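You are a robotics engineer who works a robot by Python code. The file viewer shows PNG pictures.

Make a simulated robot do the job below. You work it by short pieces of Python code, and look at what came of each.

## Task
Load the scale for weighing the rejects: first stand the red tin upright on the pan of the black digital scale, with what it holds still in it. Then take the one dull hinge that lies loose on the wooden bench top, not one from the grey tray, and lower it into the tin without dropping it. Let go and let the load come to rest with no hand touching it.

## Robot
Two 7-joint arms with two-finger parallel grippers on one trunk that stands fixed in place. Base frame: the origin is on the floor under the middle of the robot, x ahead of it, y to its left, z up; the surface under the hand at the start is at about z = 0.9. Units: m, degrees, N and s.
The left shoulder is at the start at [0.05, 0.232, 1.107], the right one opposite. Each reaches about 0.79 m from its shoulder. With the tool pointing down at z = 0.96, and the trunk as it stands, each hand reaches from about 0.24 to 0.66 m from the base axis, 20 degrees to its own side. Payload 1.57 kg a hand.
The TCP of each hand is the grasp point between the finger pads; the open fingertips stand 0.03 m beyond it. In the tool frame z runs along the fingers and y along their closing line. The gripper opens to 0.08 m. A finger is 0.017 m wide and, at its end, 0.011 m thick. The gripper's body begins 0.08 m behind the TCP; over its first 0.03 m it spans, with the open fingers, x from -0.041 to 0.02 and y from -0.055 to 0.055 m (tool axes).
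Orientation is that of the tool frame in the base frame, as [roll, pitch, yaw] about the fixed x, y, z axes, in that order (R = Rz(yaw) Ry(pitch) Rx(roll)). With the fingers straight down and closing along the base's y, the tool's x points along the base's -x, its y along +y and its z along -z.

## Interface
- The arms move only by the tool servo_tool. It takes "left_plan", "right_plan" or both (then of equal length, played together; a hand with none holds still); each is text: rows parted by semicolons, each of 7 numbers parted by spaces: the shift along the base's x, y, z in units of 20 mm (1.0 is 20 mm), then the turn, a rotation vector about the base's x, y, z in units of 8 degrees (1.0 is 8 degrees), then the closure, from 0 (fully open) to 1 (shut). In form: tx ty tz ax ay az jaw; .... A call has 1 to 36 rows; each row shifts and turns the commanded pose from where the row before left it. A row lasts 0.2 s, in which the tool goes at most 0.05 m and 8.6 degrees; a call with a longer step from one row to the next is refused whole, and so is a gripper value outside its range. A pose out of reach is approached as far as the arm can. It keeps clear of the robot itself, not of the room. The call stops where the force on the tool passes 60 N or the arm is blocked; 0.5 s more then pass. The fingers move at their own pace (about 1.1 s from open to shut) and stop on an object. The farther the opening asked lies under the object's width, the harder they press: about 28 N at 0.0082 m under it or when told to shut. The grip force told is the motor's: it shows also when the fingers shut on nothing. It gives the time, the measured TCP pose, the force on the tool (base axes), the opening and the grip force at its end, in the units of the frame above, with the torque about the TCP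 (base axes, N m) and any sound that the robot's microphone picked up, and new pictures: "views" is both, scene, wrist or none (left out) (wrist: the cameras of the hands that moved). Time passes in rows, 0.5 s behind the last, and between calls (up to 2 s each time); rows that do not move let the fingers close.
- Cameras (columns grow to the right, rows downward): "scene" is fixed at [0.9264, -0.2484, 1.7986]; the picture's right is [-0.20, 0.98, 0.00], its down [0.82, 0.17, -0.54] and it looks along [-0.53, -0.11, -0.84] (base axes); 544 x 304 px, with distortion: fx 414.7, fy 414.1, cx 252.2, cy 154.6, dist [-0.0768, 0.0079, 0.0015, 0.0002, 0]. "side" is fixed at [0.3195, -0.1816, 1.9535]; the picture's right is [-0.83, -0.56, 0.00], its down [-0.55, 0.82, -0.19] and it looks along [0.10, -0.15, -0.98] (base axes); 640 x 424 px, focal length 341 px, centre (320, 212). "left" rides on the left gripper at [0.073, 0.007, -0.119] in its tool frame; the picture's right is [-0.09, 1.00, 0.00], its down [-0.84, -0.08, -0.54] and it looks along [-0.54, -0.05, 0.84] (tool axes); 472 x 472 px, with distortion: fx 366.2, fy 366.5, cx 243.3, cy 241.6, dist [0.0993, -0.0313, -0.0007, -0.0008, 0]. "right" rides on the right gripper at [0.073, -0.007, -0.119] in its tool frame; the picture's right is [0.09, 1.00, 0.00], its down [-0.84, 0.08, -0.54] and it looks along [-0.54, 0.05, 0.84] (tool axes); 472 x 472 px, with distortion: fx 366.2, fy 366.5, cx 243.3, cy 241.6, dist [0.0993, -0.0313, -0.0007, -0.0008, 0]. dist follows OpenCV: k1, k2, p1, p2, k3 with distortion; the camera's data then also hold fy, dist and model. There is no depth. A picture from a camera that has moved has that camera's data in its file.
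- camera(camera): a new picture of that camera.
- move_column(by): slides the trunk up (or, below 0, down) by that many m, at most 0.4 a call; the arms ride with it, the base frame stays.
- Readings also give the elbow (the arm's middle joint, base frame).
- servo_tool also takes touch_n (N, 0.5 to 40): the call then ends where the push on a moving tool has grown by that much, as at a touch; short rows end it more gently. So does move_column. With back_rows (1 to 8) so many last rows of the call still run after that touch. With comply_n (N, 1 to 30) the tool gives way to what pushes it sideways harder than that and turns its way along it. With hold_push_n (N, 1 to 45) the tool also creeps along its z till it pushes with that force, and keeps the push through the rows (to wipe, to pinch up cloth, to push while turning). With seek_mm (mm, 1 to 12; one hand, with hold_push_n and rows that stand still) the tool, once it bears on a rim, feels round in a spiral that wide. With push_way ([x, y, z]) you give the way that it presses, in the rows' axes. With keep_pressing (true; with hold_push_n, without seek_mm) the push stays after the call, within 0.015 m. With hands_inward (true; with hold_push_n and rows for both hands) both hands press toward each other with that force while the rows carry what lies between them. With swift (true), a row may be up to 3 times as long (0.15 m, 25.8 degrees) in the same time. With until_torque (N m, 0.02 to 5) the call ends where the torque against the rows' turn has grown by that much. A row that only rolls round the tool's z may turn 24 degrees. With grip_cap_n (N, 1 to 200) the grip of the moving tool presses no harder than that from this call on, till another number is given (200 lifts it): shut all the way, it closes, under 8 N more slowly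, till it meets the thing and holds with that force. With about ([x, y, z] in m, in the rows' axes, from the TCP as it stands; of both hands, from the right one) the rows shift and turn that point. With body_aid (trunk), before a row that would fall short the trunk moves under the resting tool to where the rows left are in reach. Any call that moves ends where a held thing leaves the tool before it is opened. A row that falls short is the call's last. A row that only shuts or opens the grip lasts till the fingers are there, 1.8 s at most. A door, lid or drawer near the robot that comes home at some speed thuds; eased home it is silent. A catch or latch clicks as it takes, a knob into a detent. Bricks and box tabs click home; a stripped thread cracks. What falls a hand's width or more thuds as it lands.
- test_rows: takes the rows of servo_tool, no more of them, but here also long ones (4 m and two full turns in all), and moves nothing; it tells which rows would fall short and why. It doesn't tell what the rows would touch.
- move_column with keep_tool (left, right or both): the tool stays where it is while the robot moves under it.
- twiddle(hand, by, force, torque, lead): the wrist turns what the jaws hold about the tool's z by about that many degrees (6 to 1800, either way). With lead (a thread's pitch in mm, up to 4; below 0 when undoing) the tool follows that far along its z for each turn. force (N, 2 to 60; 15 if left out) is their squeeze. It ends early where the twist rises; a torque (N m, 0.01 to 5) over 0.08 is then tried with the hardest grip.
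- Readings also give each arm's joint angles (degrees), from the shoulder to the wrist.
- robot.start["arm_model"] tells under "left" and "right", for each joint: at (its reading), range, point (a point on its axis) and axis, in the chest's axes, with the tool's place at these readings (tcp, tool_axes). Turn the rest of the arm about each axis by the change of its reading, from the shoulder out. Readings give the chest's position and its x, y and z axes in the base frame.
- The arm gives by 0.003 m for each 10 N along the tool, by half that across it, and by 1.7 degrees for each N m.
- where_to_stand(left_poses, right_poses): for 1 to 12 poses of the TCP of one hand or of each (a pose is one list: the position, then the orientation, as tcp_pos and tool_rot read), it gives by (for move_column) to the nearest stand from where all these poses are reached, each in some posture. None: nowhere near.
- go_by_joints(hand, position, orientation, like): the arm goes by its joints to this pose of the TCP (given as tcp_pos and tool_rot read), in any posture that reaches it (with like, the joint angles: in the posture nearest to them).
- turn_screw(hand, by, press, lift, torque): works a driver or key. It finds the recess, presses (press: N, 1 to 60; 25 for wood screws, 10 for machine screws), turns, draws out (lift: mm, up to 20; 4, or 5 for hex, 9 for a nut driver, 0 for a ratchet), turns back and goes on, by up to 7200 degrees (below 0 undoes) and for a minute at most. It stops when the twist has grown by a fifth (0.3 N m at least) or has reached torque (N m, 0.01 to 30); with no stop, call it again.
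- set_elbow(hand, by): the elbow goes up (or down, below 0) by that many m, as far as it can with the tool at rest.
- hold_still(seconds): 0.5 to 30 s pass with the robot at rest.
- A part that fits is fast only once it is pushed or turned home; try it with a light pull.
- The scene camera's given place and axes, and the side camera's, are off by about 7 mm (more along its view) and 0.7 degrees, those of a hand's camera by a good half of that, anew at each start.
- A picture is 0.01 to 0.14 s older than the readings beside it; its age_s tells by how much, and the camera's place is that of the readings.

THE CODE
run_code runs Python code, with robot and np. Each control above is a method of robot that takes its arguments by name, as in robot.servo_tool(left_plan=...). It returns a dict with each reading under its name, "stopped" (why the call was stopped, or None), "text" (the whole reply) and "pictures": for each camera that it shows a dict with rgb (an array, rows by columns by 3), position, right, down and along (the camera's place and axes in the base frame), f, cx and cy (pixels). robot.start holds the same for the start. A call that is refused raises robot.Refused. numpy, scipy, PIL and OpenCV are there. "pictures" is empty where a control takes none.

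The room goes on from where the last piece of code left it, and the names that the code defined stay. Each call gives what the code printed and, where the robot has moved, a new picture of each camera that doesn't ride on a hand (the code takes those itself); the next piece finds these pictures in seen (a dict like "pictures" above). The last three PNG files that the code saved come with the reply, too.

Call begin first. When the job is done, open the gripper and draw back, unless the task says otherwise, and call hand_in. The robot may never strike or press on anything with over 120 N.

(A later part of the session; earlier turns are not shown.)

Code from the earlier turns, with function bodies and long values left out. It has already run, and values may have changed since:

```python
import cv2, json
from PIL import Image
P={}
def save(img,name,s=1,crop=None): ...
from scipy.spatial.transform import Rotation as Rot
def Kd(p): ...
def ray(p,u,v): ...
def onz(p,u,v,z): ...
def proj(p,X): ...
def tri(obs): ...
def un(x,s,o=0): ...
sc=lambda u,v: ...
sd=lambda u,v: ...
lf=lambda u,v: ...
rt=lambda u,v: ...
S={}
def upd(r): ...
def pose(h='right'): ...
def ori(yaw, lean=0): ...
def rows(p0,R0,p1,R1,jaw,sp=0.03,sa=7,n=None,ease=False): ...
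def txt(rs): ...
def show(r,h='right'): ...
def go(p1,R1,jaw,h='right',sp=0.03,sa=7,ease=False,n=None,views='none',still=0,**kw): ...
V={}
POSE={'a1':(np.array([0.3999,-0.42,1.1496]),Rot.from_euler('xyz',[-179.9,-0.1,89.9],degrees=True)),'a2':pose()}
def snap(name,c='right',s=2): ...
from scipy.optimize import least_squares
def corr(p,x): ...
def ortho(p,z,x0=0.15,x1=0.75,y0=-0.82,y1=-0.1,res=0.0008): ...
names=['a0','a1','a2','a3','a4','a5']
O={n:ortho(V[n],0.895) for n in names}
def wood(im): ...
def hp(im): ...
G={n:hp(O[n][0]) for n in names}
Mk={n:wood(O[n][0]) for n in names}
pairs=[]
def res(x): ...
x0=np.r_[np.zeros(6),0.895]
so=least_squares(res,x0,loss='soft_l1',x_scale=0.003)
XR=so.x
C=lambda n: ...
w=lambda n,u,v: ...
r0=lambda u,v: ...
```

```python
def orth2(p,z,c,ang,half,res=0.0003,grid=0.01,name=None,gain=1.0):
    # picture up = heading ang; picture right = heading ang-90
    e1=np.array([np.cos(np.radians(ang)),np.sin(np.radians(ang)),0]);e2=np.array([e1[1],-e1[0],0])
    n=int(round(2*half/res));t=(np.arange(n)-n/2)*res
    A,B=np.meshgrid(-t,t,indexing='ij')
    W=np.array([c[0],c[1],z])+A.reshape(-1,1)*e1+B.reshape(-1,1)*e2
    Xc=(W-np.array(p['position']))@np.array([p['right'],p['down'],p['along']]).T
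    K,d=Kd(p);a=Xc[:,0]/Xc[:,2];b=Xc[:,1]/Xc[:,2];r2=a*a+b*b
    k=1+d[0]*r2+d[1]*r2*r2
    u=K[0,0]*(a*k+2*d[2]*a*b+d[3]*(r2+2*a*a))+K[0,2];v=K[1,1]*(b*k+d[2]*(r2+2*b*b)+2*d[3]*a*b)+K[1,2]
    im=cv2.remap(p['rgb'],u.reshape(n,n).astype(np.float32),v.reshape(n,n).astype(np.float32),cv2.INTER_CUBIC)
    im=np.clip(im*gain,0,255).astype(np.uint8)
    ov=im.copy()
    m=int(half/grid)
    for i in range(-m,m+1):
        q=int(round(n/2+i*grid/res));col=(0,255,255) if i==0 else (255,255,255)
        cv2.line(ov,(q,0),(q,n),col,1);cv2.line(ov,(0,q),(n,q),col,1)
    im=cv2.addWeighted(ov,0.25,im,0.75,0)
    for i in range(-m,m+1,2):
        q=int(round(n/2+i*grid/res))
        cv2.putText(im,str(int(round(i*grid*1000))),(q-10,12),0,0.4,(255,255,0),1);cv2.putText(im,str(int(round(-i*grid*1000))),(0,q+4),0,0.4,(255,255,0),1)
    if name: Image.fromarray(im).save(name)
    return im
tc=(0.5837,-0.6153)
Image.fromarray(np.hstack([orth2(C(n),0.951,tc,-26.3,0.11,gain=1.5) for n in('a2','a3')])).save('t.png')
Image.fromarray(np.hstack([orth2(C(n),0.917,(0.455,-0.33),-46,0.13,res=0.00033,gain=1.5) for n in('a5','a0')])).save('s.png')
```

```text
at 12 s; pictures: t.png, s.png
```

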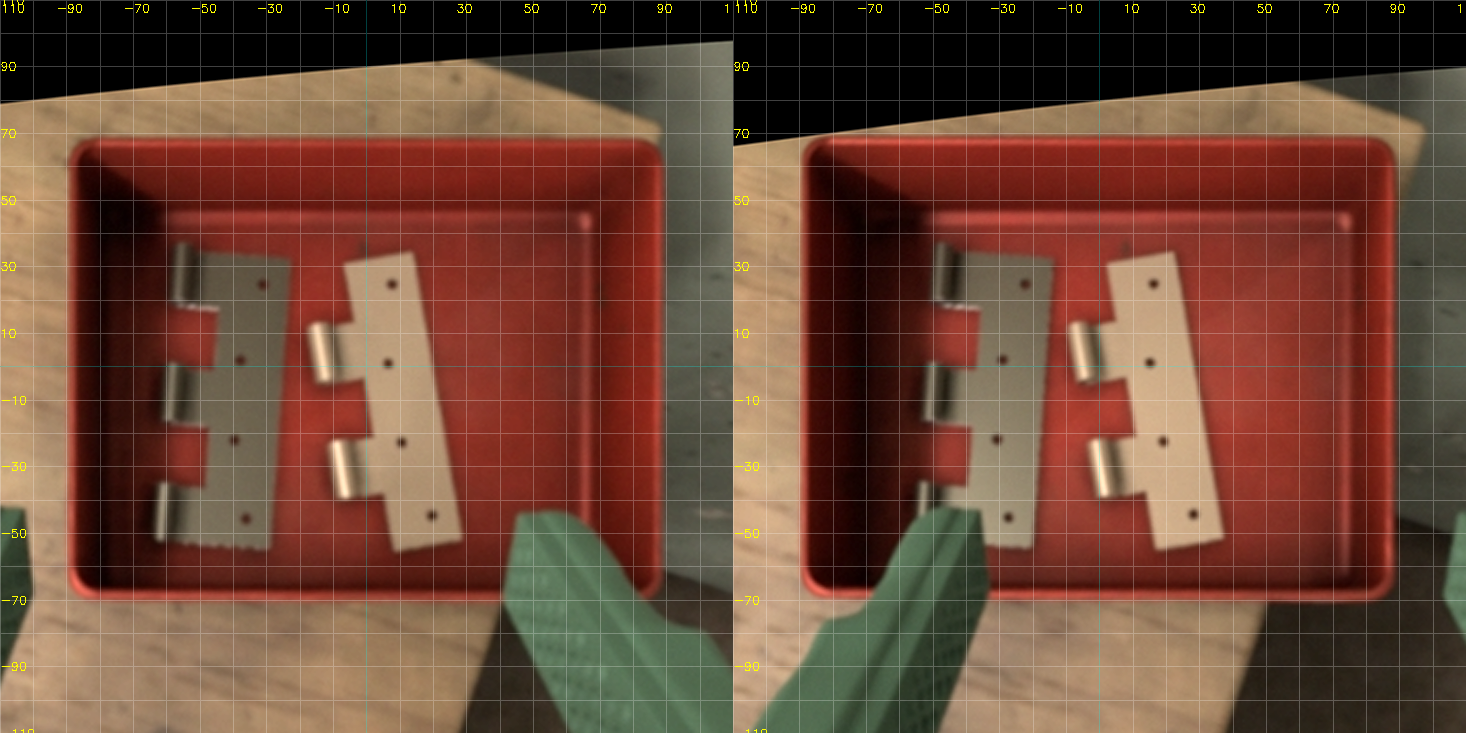

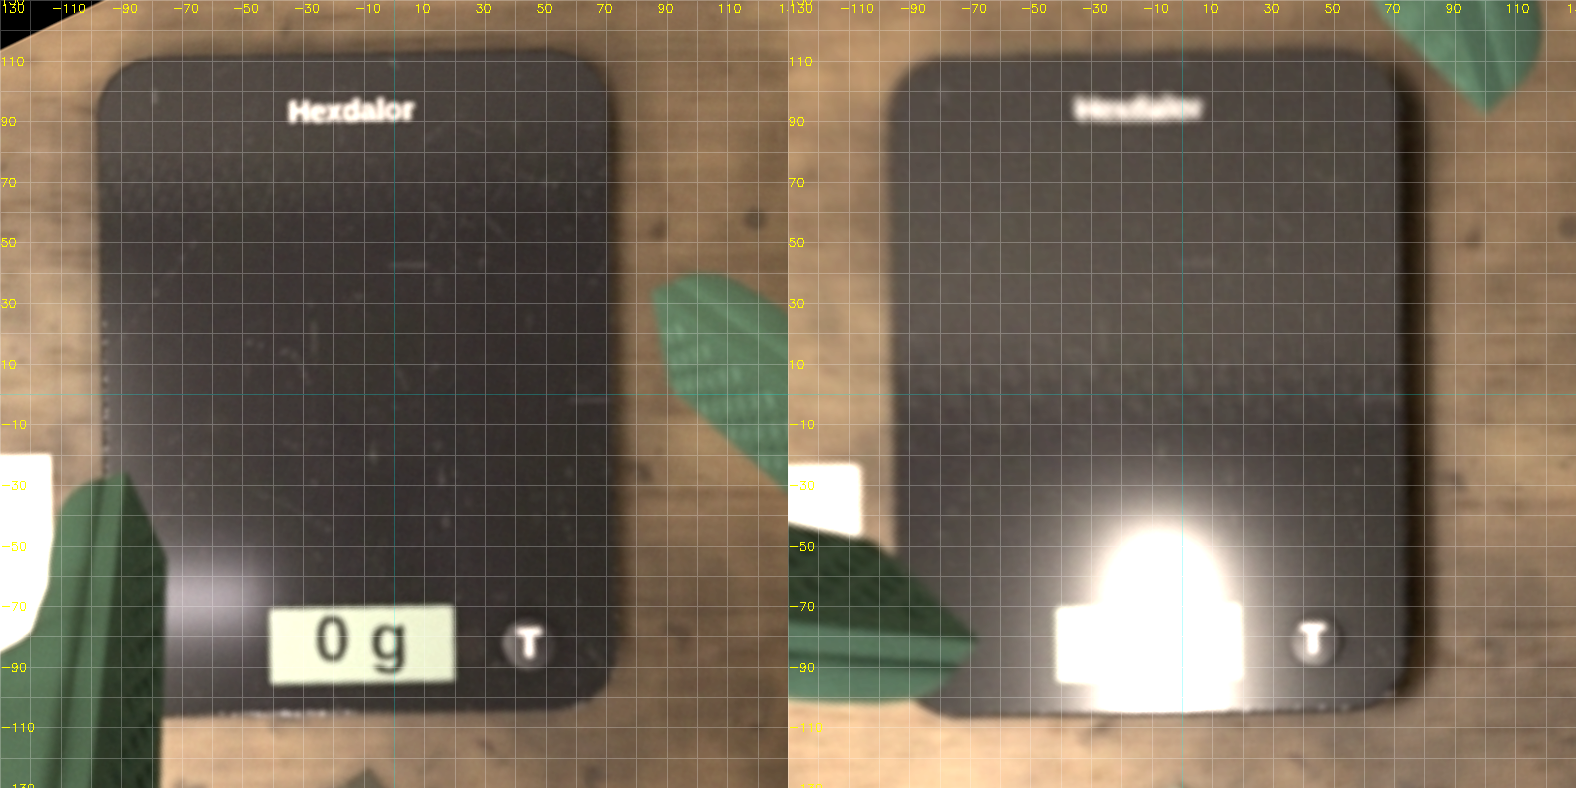

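```python
def hd(a): return np.array([np.cos(np.radians(a)),np.sin(np.radians(a)),0])
ta=-26.3;e1=hd(ta);e2=hd(ta-90)
Gp=np.array([tc[0],tc[1],0.951])-0.0075*e1-0.0868*e2
RG=ori(ta,30);print(Gp)
go(Gp+[0,0,0.11],RG,0.6,ease=True)
go(Gp+[0,0,0.05],RG,0.6,sp=0.015,still=2)
snap('b1')
p,R=pose()
im=cv2.resize(V['b1']['rgb'],None,fx=2,fy=2,interpolation=cv2.INTER_CUBIC)
hw=S['right_grip_width']/2
for sx in(-1,1):
  for sy in(-1,1):
    for zz in (0.03,0.0):
      u,v=proj(C('b1'),p+R.apply([sx*0.0085,sy*hw,zz]))[0];cv2.circle(im,(int(u*2+.5),int(v*2+.5)),3,(255,255,0),-1)
for s in np.linspace(-0.06,0.06,7):
    u,v=proj(C('b1'),Gp+s*e1)[0];cv2.circle(im,(int(u*2+.5),int(v*2+.5)),2,(0,255,255),-1)
Image.fromarray(im).save('b1.png')
```

```text
[ 0.6154 -0.5342  0.951 ]
t 14.8 stop None pos [0.6138, -0.5332, 1.0571] rot [-179.8, -29.8, -26.2] F [0.1, -0.1, 0.3] T [0.02, 0.0, -0.01] w 0.0319 gf 0.0 
  q [-54.6, 136.7, 38.1, 45.2, -63.8, 62.4, 19.0] elb [0.2411, -0.4247, 1.2243] chest [0.0007, -0.0005, 1.1071]
   ["right joints allow a turn about the tool's z of: [160.0, -190.0]"]
t 16.2 stop None pos [0.6144, -0.5361, 1.0023] rot [-179.8, -29.9, -26.3] F [-0.4, -0.3, 0.4] T [-0.01, 0.03, 0.0] w 0.0319 gf 0.1 
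  q [-58.2, 134.7, 35.9, 50.0, -64.7, 54.8, 22.2] elb [0.2413, -0.4329, 1.2086] chest [0.0005, -0.0004, 1.1071]
   ["right joints allow a turn about the tool's z of: [160.0, -190.0]"]
at 16 s; pictures: scene, side, b1.png
```

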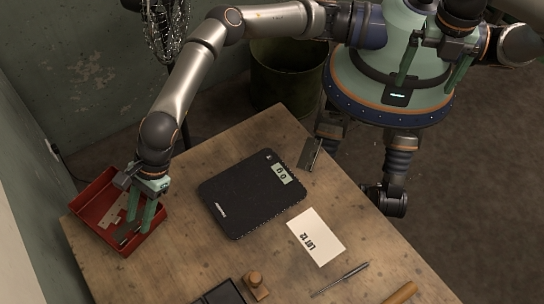

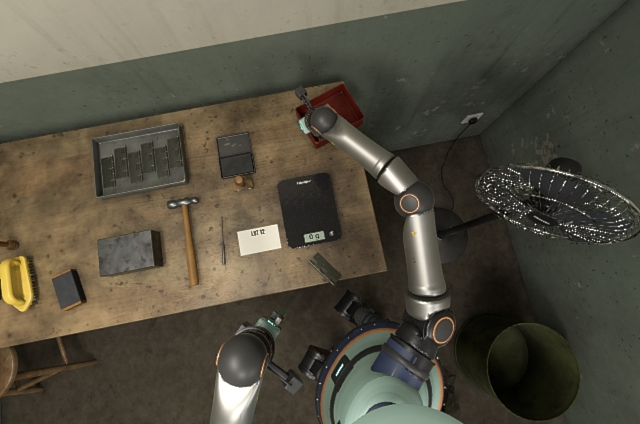

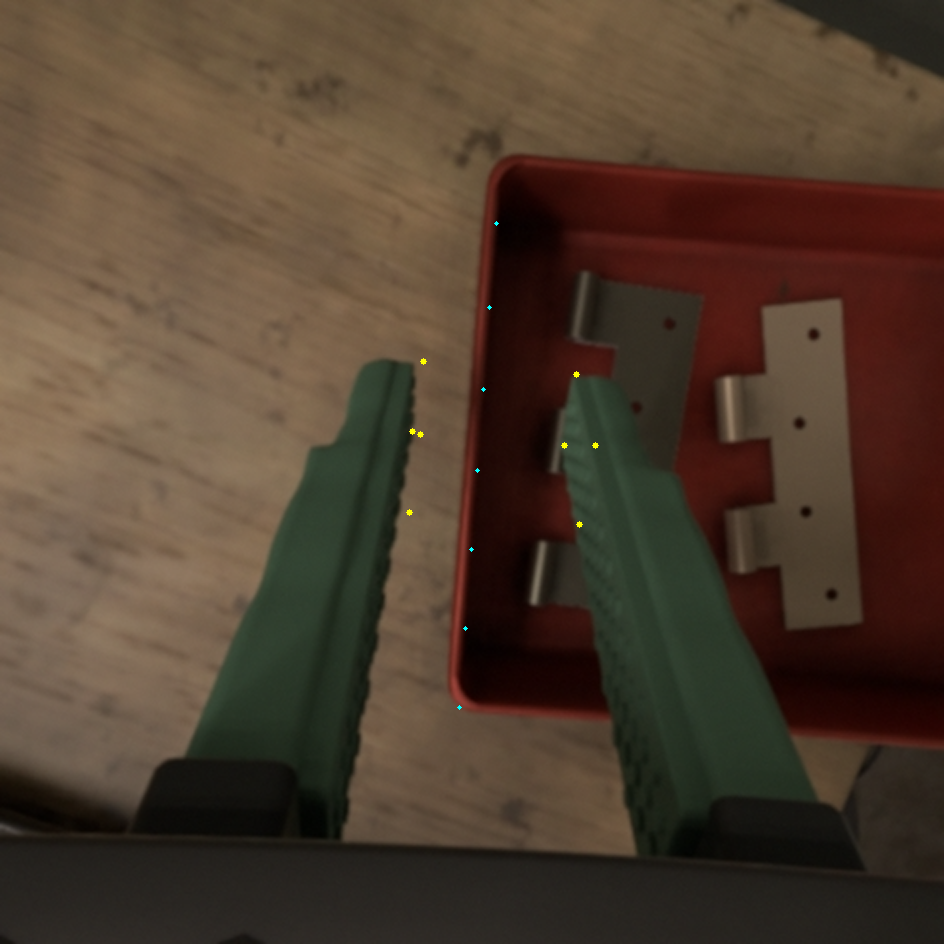

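```python
upd(robot.hold_still(seconds=0.5))
go(Gp+[0,0,0.04],RG,0.6,sp=0.01,still=2)
go(Gp,RG,0.6,sp=0.005,touch_n=4,still=2)
snap('b2')
```

```text
t 17.5 stop None pos [0.6151, -0.5333, 0.9904] rot [179.7, -30.4, -26.2] F [-1.0, -1.2, -0.1] T [-0.01, -0.03, 0.0] w 0.0319 gf 0.1 
  q [-58.7, 134.6, 34.9, 51.8, -65.5, 52.7, 23.9] elb [0.2434, -0.4337, 1.2026] chest [0.0006, -0.0005, 1.1071]
   ["right joints allow a turn about the tool's z of: [160.0, -200.0]"]
t 19.7 stop None pos [0.6143, -0.5334, 0.9531] rot [-179.9, -30.0, -26.4] F [-0.5, -0.1, 0.4] T [-0.01, -0.01, 0.0] w 0.0319 gf 0.0 
  q [-62.7, 133.3, 36.2, 52.8, -67.1, 49.1, 25.2] elb [0.2448, -0.4381, 1.1871] chest [0.0004, 0.0005, 1.1047]
   ["right joints allow a turn about the tool's z of: [160.0, -200.0]"]
at 20 s; pictures: scene, side, b2.png
```

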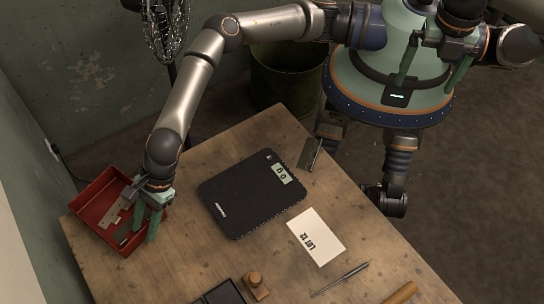

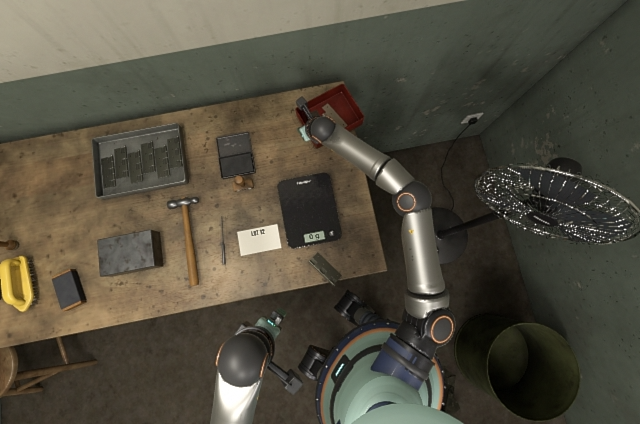

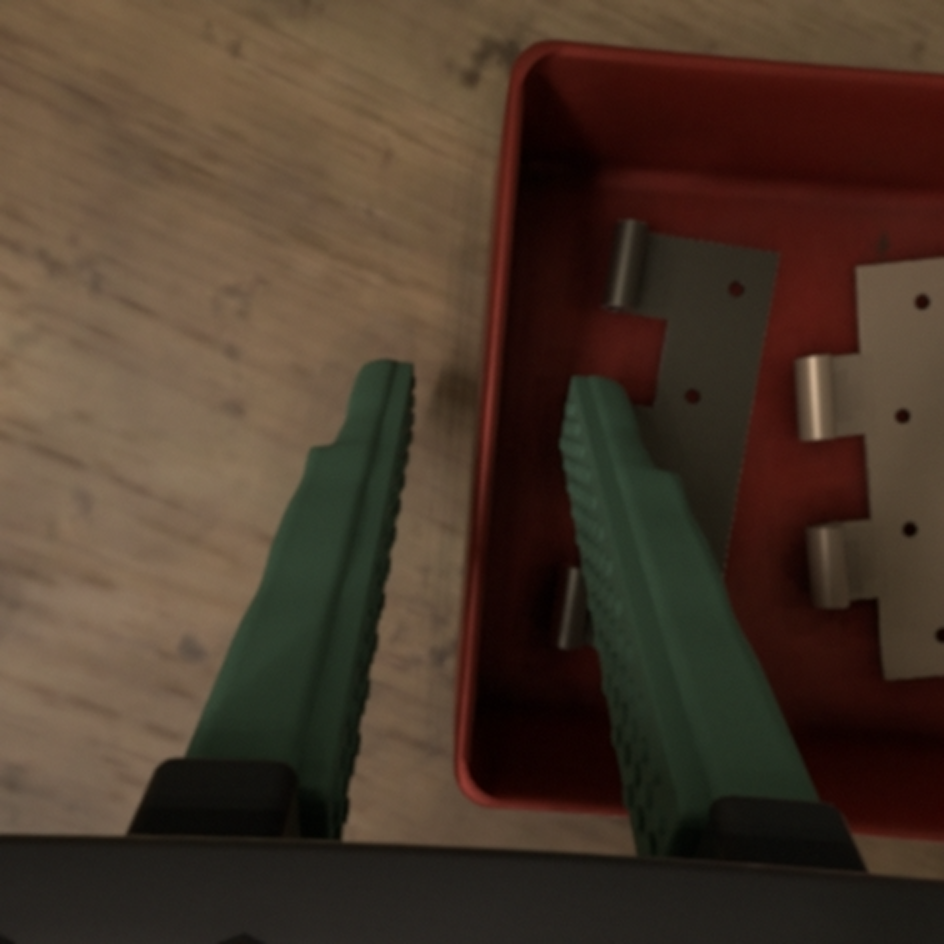

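```python
print('dark hole',tri([w('b1',669,324),w('b2',736,289),w('a2',499,183),w('a3',342,160)]))
print('light hole',tri([w('b1',814,334),w('b2',922,302),w('a2',602,191),w('a3',451,171)]))
print('rimC',tri([w('b1',497,164),w('b2',526,55),w('a2',352,47),w('a3',154,10)]))
print('rimD',tri([w('b1',458,699),w('b2',467,793),w('a2',336,423),w('a3',144,407)]))
upd(robot.hold_still(seconds=0.5))
p,R=pose();print(p)
tgt=p-0.0015*e2;tgt[2]=0.950
go(tgt,RG,0.6,n=2,touch_n=4,still=2)
r=upd(robot.servo_tool(right_plan='0 0 0 0 0 0 0.8; 0 0 0 0 0 0 0.9; 0 0 0 0 0 0 1; 0 0 0 0 0 0 1; 0 0 0 0 0 0 1',views='none'));show(r)
snap('b3')
```

```text
dark hole (array([ 0.6331, -0.6069,  0.906 ]), [0.0001, 0.0007, 0.0005, 0.0007])
light hole (array([ 0.6133, -0.647 ,  0.9063]), [0.0002, 0.0007, 0.0004, 0.0006])
rimC (array([ 0.6829, -0.5669,  0.9477]), [0.0002, 0.0005, 0.0005, 0.0004])
rimD (array([ 0.5624, -0.5075,  0.9486]), [0.0008, 0.001, 0.0007, 0.0005])
[ 0.6143 -0.5335  0.953 ]
t 21.2 stop None pos [0.6162, -0.5314, 0.9467] rot [-179.9, -30.0, -26.4] F [-0.5, -0.9, 0.2] T [-0.01, 0.01, -0.02] w 0.0319 gf 0.2 
  q [-63.1, 133.5, 35.9, 53.2, -67.2, 48.4, 25.8] elb [0.2471, -0.4408, 1.1848] chest [0.0004, 0.0005, 1.1047]
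   ["right joints allow a turn about the tool's z of: [160.0, -200.0]"]
t 23.2 stop None pos [0.6162, -0.5313, 0.9468] rot [180.0, -30.0, -26.4] F [-0.3, 0.2, -0.4] T [-0.21, -0.06, -0.12] w 0.0027 gf 28.0 
  q [-63.1, 133.6, 35.9, 53.2, -67.3, 48.5, 26.0] elb [0.2481, -0.4366, 1.1835] chest [0.0004, 0.0005, 1.1047]
   ["right joints allow a turn about the tool's z of: [160.0, -200.0]"]
at 23 s; pictures: scene, side, b3.png
```

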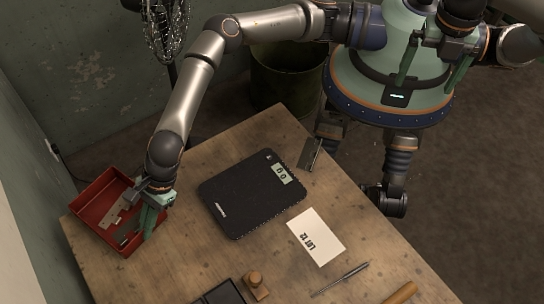

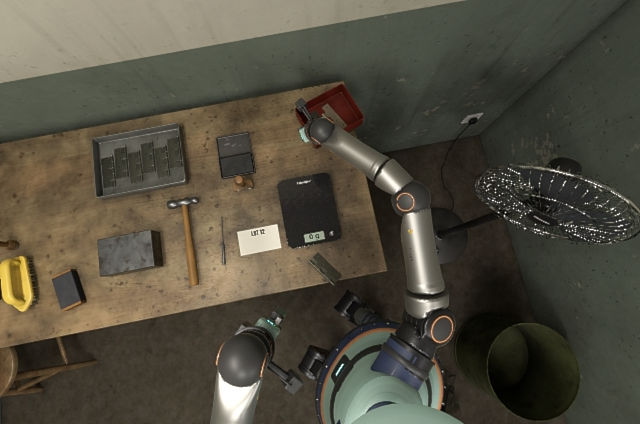

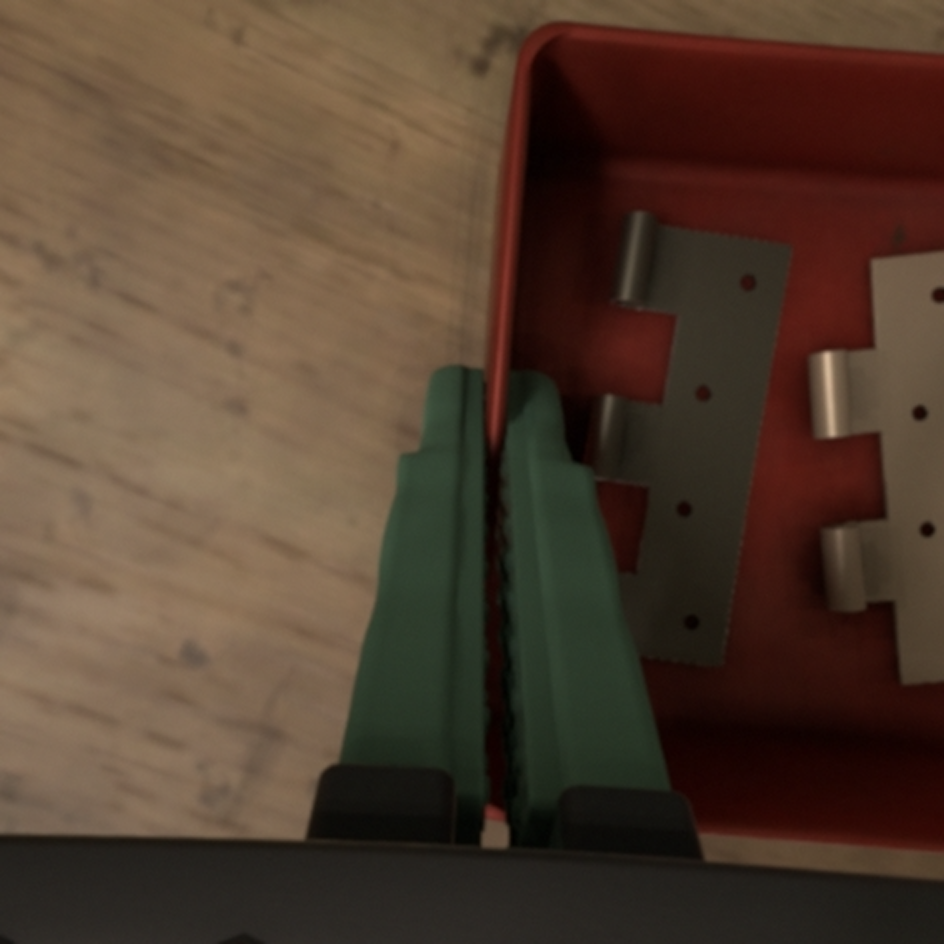

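```python
p,R=pose(); Ggrip=(p.copy(),R)
go(p+[0,0,0.03],None,1,n=10,ease=True,still=3)
r=upd(robot.hold_still(seconds=1));show(r)
snap('b4')
q=robot.camera(camera='scene')['pictures']['scene'];save(q['rgb'],'sc.png',5,(40,130,220,290))
```

```text
t 25.9 stop None pos [0.6173, -0.5313, 0.979] rot [-179.9, -30.0, -26.4] F [0.5, 0.5, -3.8] T [0.29, -0.12, 0.03] w 0.0027 gf 28.1 
  q [-60.0, 134.3, 36.1, 51.8, -66.1, 52.2, 24.4] elb [0.2436, -0.4345, 1.1982] chest [0.0007, 0.0002, 1.1046]
   ["right joints allow a turn about the tool's z of: [160.0, -190.0]"]
t 26.9 stop None pos [0.6176, -0.5314, 0.9794] rot [-179.8, -30.0, -26.4] F [-0.2, 0.5, -3.6] T [0.33, -0.08, 0.01] w 0.0027 gf 28.5 
  q [-60.1, 134.4, 36.1, 51.6, -66.0, 52.3, 24.3] elb [0.2436, -0.4345, 1.1982] chest [0.0007, 0.0002, 1.1046]
at 27 s; pictures: scene, side, b4.png, sc.png
```

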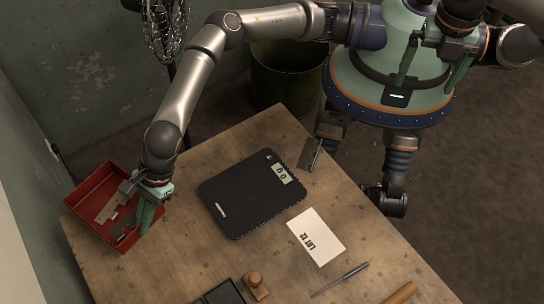

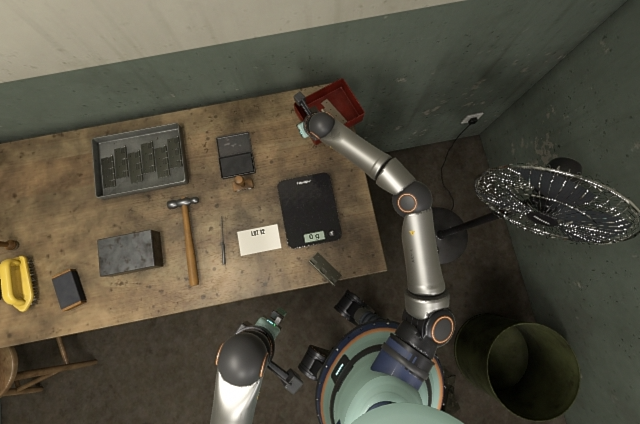

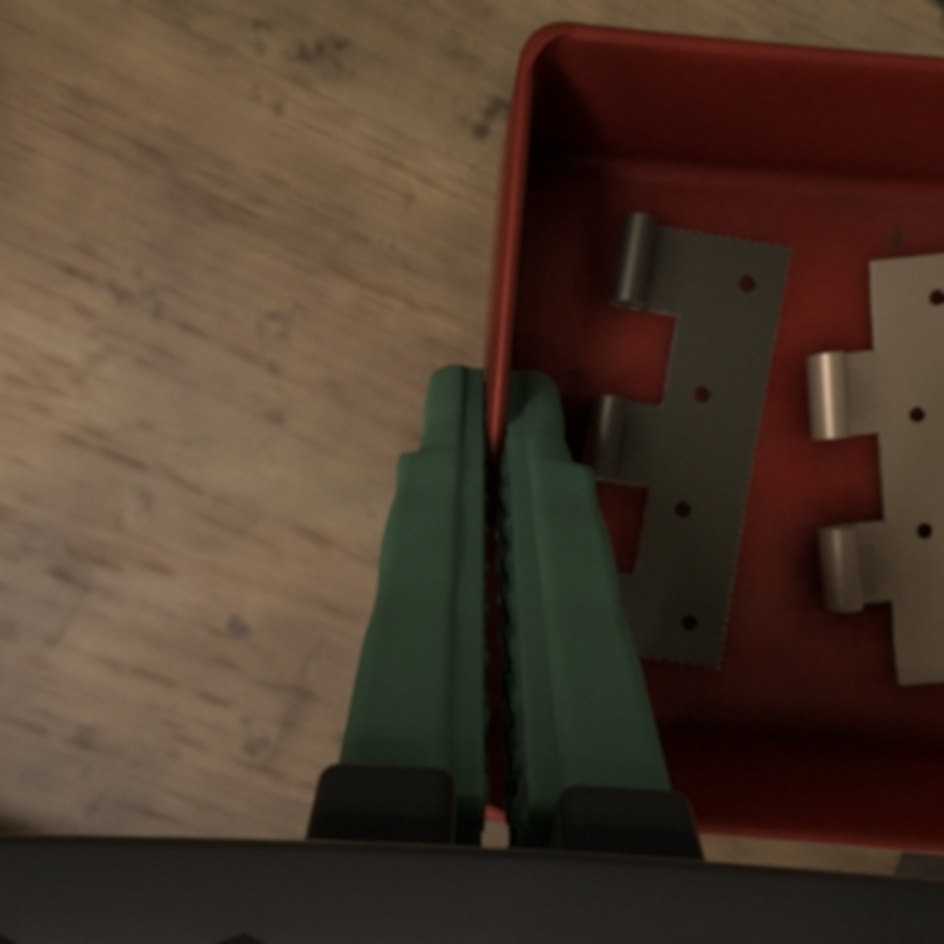

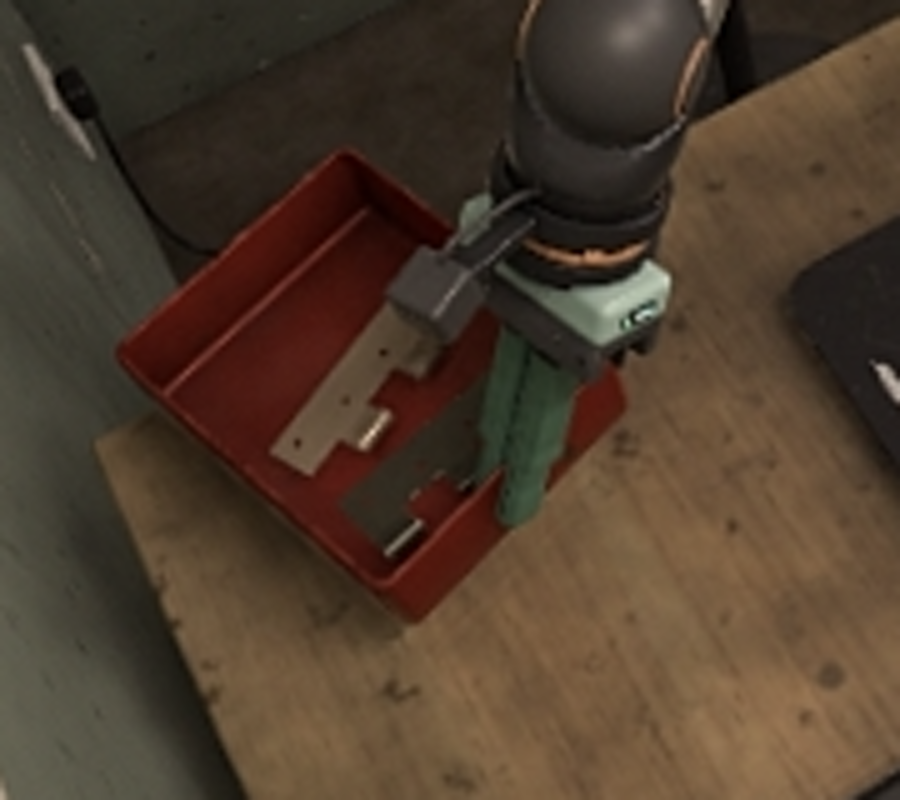

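```python
def path_rows(wps,jaw):
    rs=[]
    for (pa,Ra),(pb,Rb) in zip(wps[:-1],wps[1:]): rs+=rows(pa,Ra,pb,Rb,jaw,n=1)
    return rs
p,R=pose()
go(p+[0,0,0.035],None,1,n=7,ease=True,still=1)
p,R=pose()
rel=0.009*e1+0.088*e2
c0=p+rel
SC=np.array([0.4793,-0.3385,c0[2]]);sa=-44.9
dyaw=(sa+90)-ta
wps=[]
for t in np.linspace(0,1,31):
    s=3*t*t-2*t**3
    Q=Rot.from_euler('z',dyaw*s,degrees=True)
    wps.append((c0+(SC-c0)*s-Q.apply(rel),Q*R))
rs=path_rows(wps,1)
print(wps[-1][0])
tr=robot.test_rows(right_plan=txt(rs+[[0,0,-1.3,0,0,0,1]]*2))['text'];print(tr)
if 'every row' in tr:
    r=upd(robot.servo_tool(right_plan=txt(rs+[[0]*6+[1]]*3),views='none'));show(r)
    snap('c1')
```

```text
t 28.6 stop None pos [0.6174, -0.5319, 1.0132] rot [-179.8, -30.0, -26.5] F [-0.5, -0.4, -4.1] T [0.27, -0.12, -0.03] w 0.0027 gf 27.1 
  q [-57.2, 135.5, 36.4, 49.2, -64.7, 56.6, 22.1] elb [0.2417, -0.4309, 1.2063] chest [0.0007, 0.0002, 1.1046]
   ["right joints allow a turn about the tool's z of: [160.0, -190.0]"]
[ 0.4106 -0.2828  1.0132]
every row is in reach
t 35.3 stop None pos [0.4102, -0.2813, 1.0137] rot [-179.9, -29.8, 45.0] F [0.8, 0.2, -3.4] T [0.21, 0.24, 0.0] w 0.0027 gf 28.1 
  q [-26.5, 103.1, 38.1, 120.3, -70.4, 63.7, -7.9] elb [0.099, -0.5163, 1.1734] chest [-0.0005, 0.0007, 1.1103]
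   ["right joints allow a turn about the tool's z of: [220.0, -160.0]"]
at 35 s; pictures: scene, side, c1.png
```

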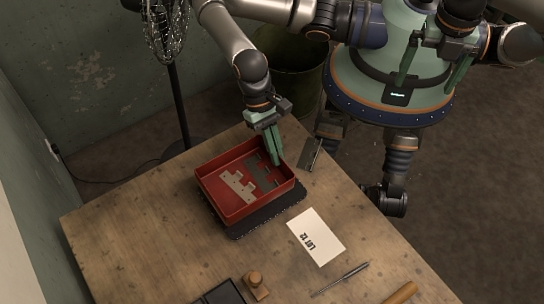

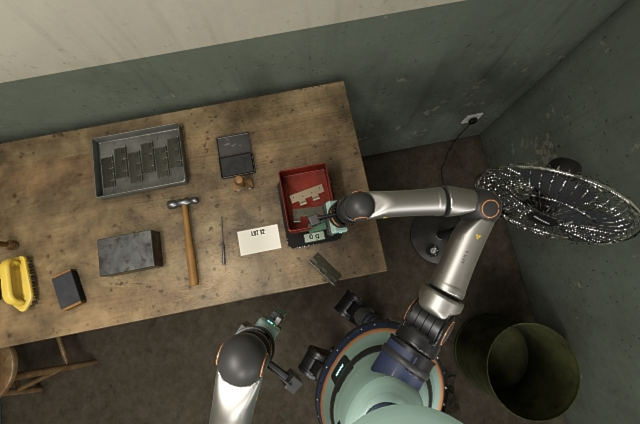

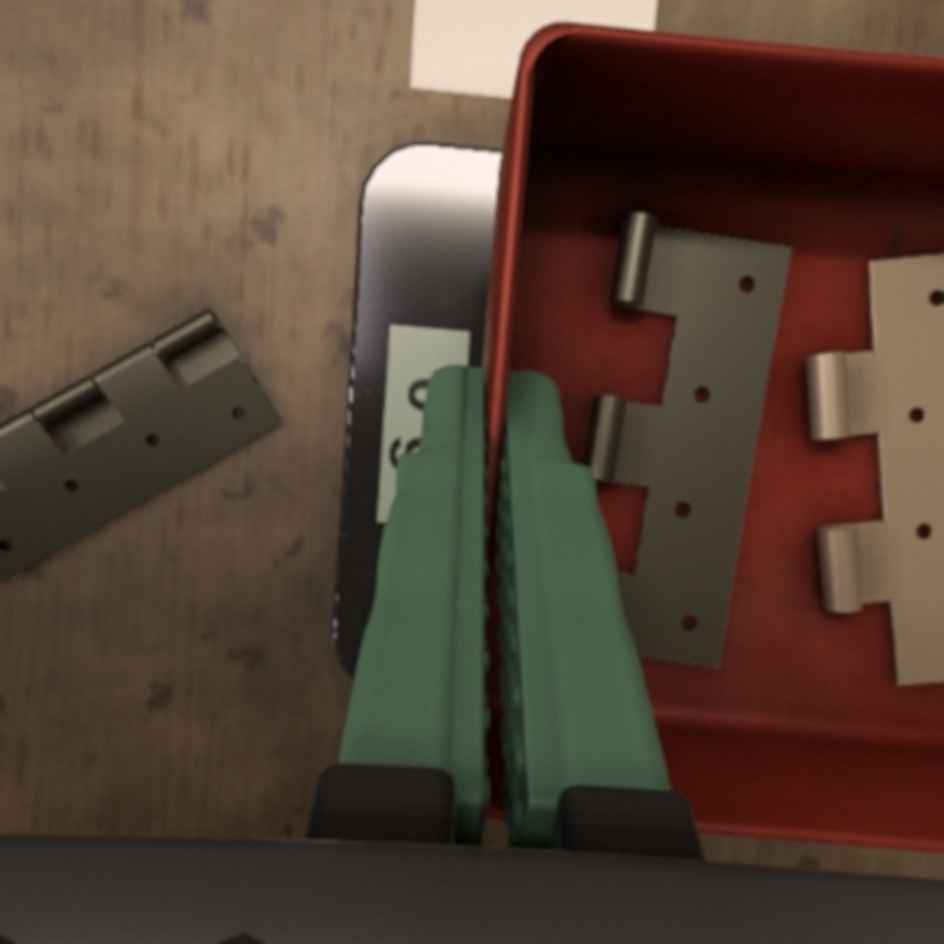

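```python
p,R=pose()
go([0.4108,-0.2830,0.977],None,1,n=8,ease=True,still=3)
snap('c2')
p,R=pose()
Image.fromarray(np.hstack([orth2(C('c2'),z,SC,sa,0.14,res=0.00038,gain=1.4) for z in(0.917,p[2]+0.0015)])).save('s.png')
```

```text
t 37.6 stop None pos [0.4112, -0.2854, 0.9764] rot [-179.9, -29.8, 44.9] F [-0.4, -0.2, -3.0] T [0.21, 0.27, 0.0] w 0.0027 gf 28.0 
  q [-29.6, 101.7, 34.6, 121.7, -74.8, 58.9, -8.5] elb [0.098, -0.5174, 1.1607] chest [-0.0005, 0.0007, 1.1103]
   ["right joints allow a turn about the tool's z of: [230.0, -160.0]"]
at 38 s; pictures: scene, side, c2.png, s.png
```

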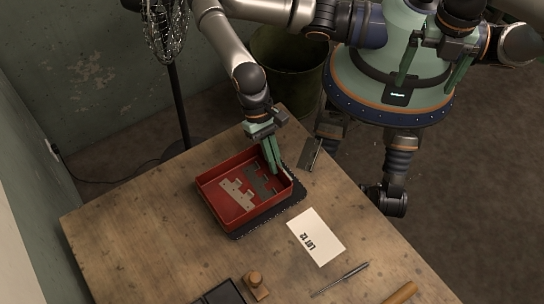

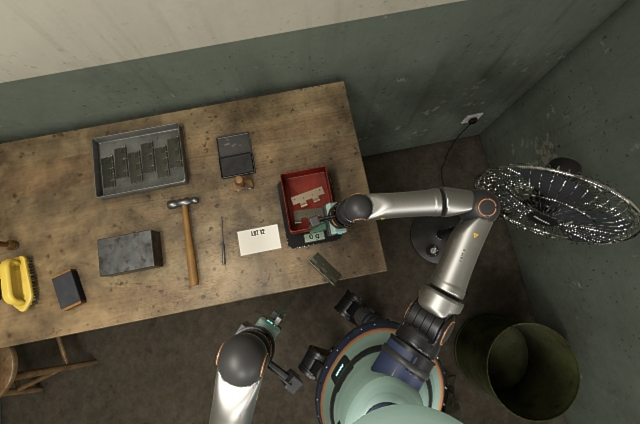

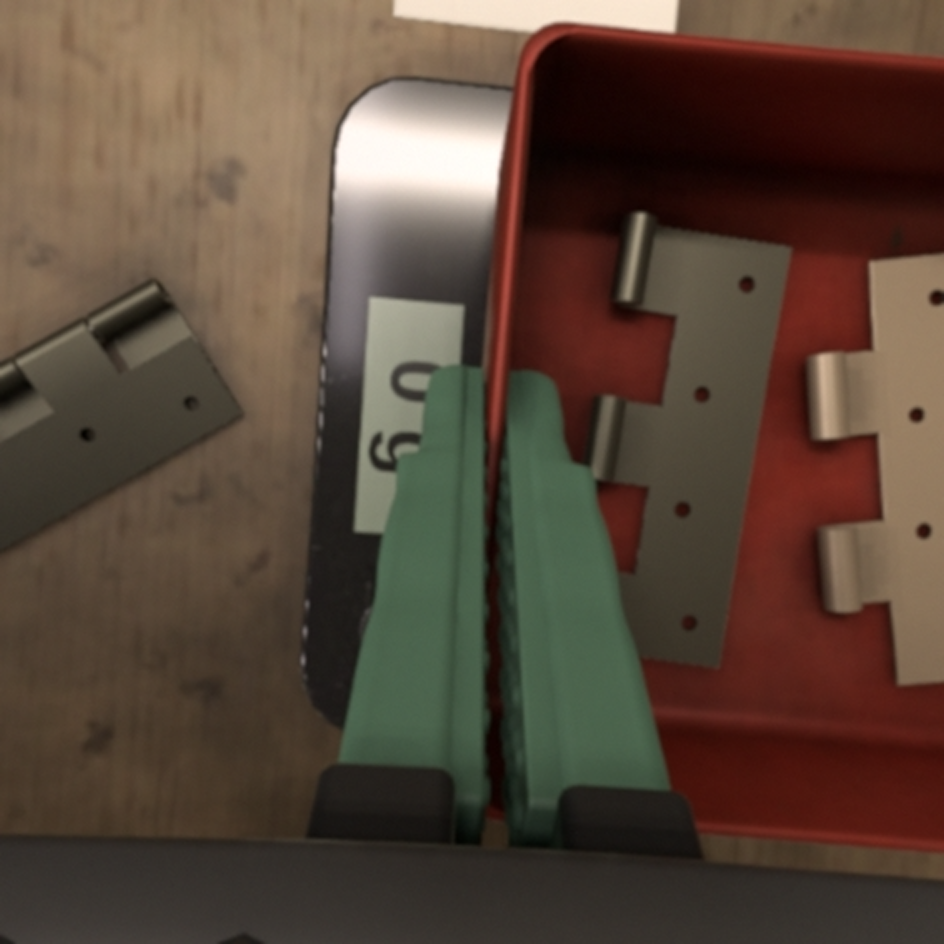

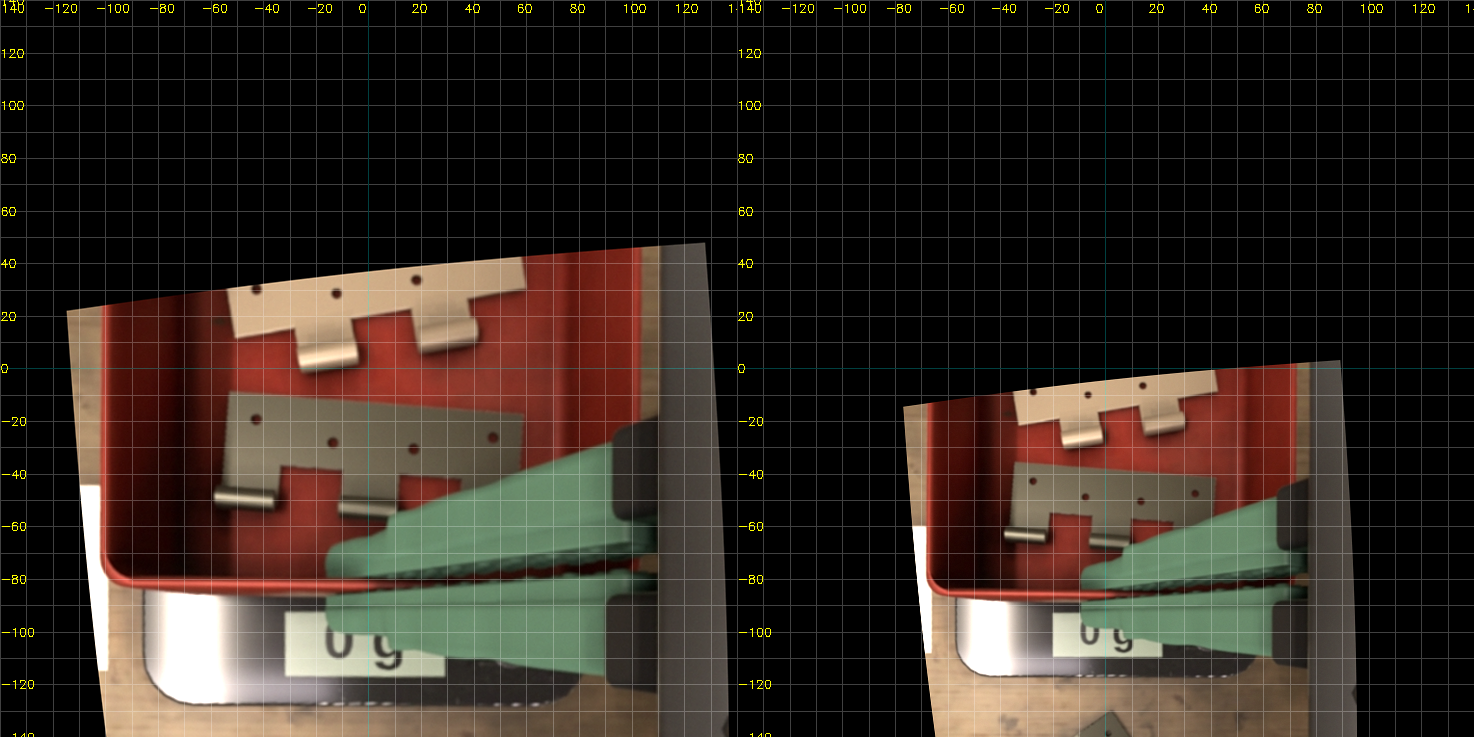

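```python
p,R=pose()
go(p+0.003*hd(45)-0.0005*hd(sa)+[0,0,-0.004],None,1,n=3,still=2)
p,R=pose()
go(p+[0,0,-0.014],None,1,n=14,touch_n=2.5)
r=upd(robot.hold_still(seconds=1));show(r)
snap('c3')
q=robot.camera(camera='side')['pictures']['side'];save(q['rgb'],'sd.png',6,(250,150,380,290))
```

```text
t 38.7 stop None pos [0.4121, -0.2821, 0.9735] rot [180.0, -29.8, 45.0] F [-1.0, -0.3, -4.3] T [0.21, 0.23, -0.02] w 0.0027 gf 27.6 
  q [-30.3, 102.5, 34.4, 121.9, -75.1, 57.6, -7.9] elb [0.1042, -0.5145, 1.168] chest [-0.0005, 0.0007, 1.1103]
   ["right joints allow a turn about the tool's z of: [230.0, -160.0]"]
t 41.5 stop stopped in row 11 (right hand): the force on the tool changed by as much as was asked; the commanded pose now lies on the row's line, as far along as the tool got pos [0.4103, -0.2825, 0.9658] rot [179.8, -30.0, 45.1] F [-0.3, 0.4, -2.3] T [0.09, 0.09, -0.02] w 0.0027 gf 27.9 
  q [-30.9, 102.1, 33.5, 122.5, -76.6, 56.3, -7.6] elb [0.0994, -0.517, 1.1665] chest [-0.0006, 0.0008, 1.1103]
   ["right joints allow a turn about the tool's z of: [240.0, -160.0]", "stopped in row 11 (right hand): the force on the tool changed by as much as was asked; the commanded pose now lies on the row's line, as far along as the tool got"]
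t 42.5 stop None pos [0.4105, -0.2825, 0.9658] rot [179.8, -30.0, 45.1] F [-0.3, -0.5, -2.8] T [0.14, 0.14, 0.02] w 0.0027 gf 27.9 
  q [-30.9, 102.2, 33.5, 122.4, -76.6, 56.3, -7.6] elb [0.1014, -0.5186, 1.1637] chest [-0.0006, 0.0008, 1.1103]
at 42 s; pictures: scene, side, c3.png, sd.png
```

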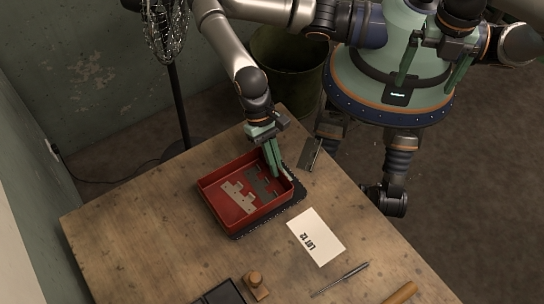

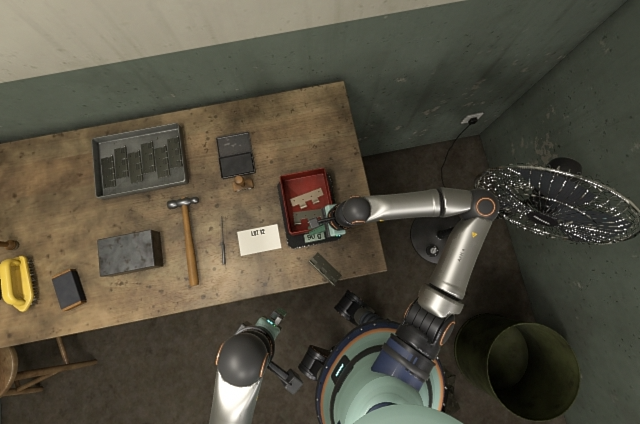

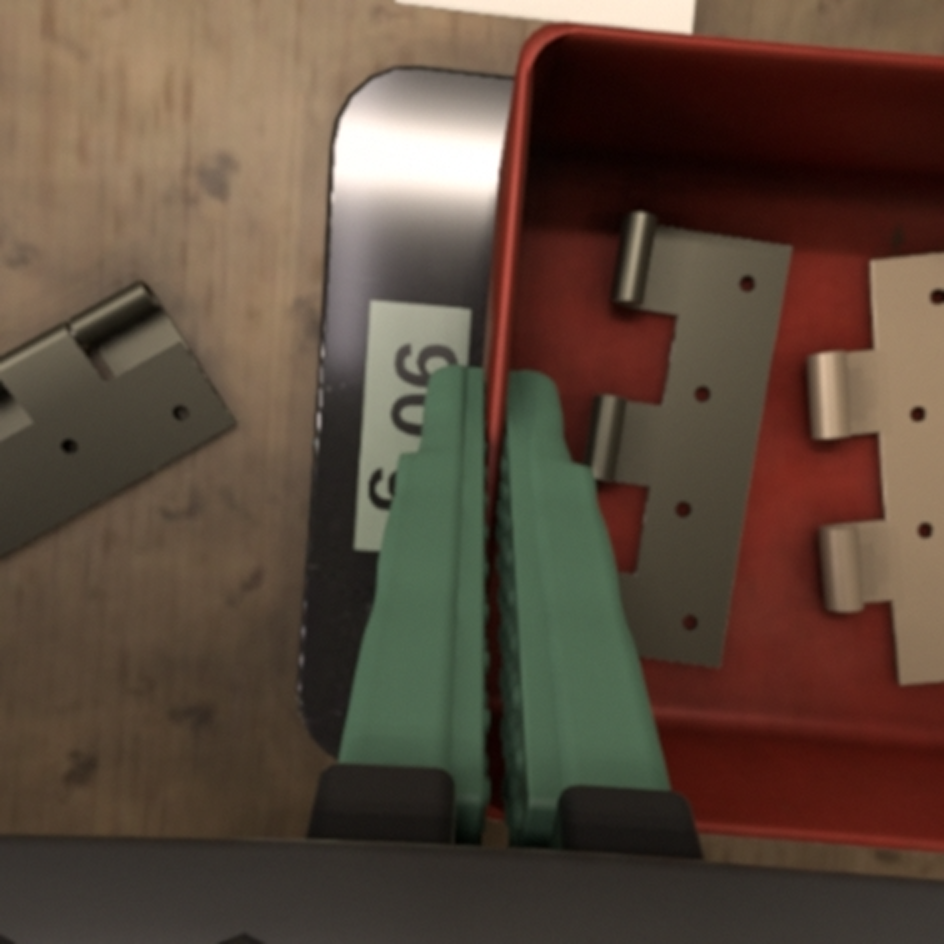

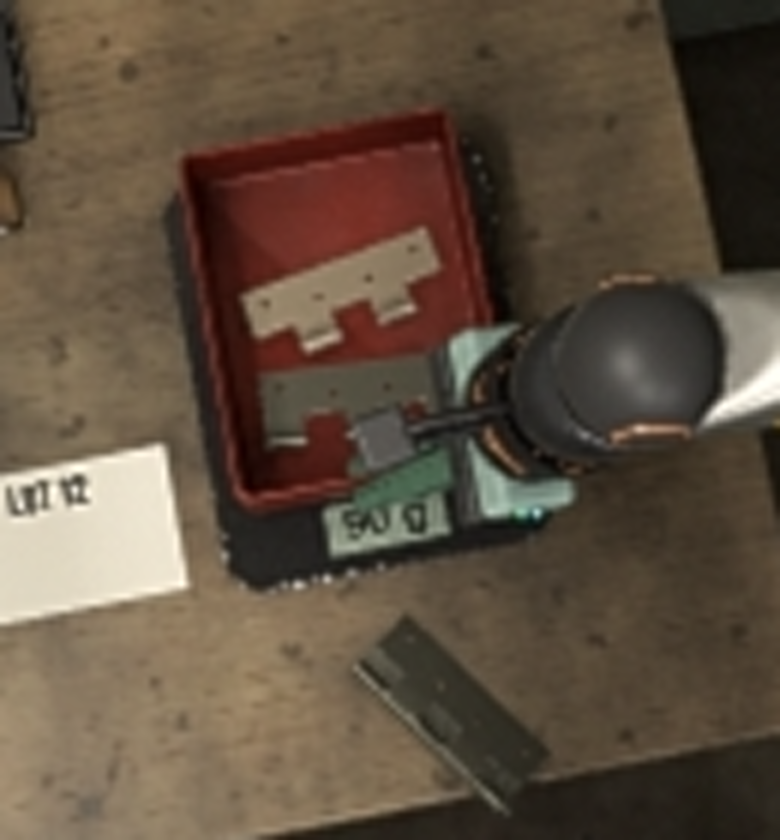

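```python
for i in range(4):
    r=upd(robot.servo_tool(right_plan='0 0 -0.035 0 0 0 1; 0 0 0 0 0 0 1; 0 0 0 0 0 0 1; 0 0 0 0 0 0 1; 0 0 0 0 0 0 1',views='none'))
    print(r['right_tcp_pos'],r['right_contact_force'],r['right_wrist_torque'])
    if r['right_contact_force'][2]>-0.8: break
snap('c4')
p,R=pose()
Image.fromarray(np.hstack([orth2(C('c4'),z,SC,sa,0.14,res=0.00038,gain=1.4) for z in(0.917,p[2]+0.0015)])).save('s.png')
```

```text
[0.4113, -0.2839, 0.9661] [-0.9, -0.8, -1.8] [0.19, 0.0, -0.03]
[0.4112, -0.2839, 0.966] [-0.7, -0.7, 1.4] [0.24, -0.23, -0.09]
at 45 s; pictures: scene, side, c4.png, s.png
```

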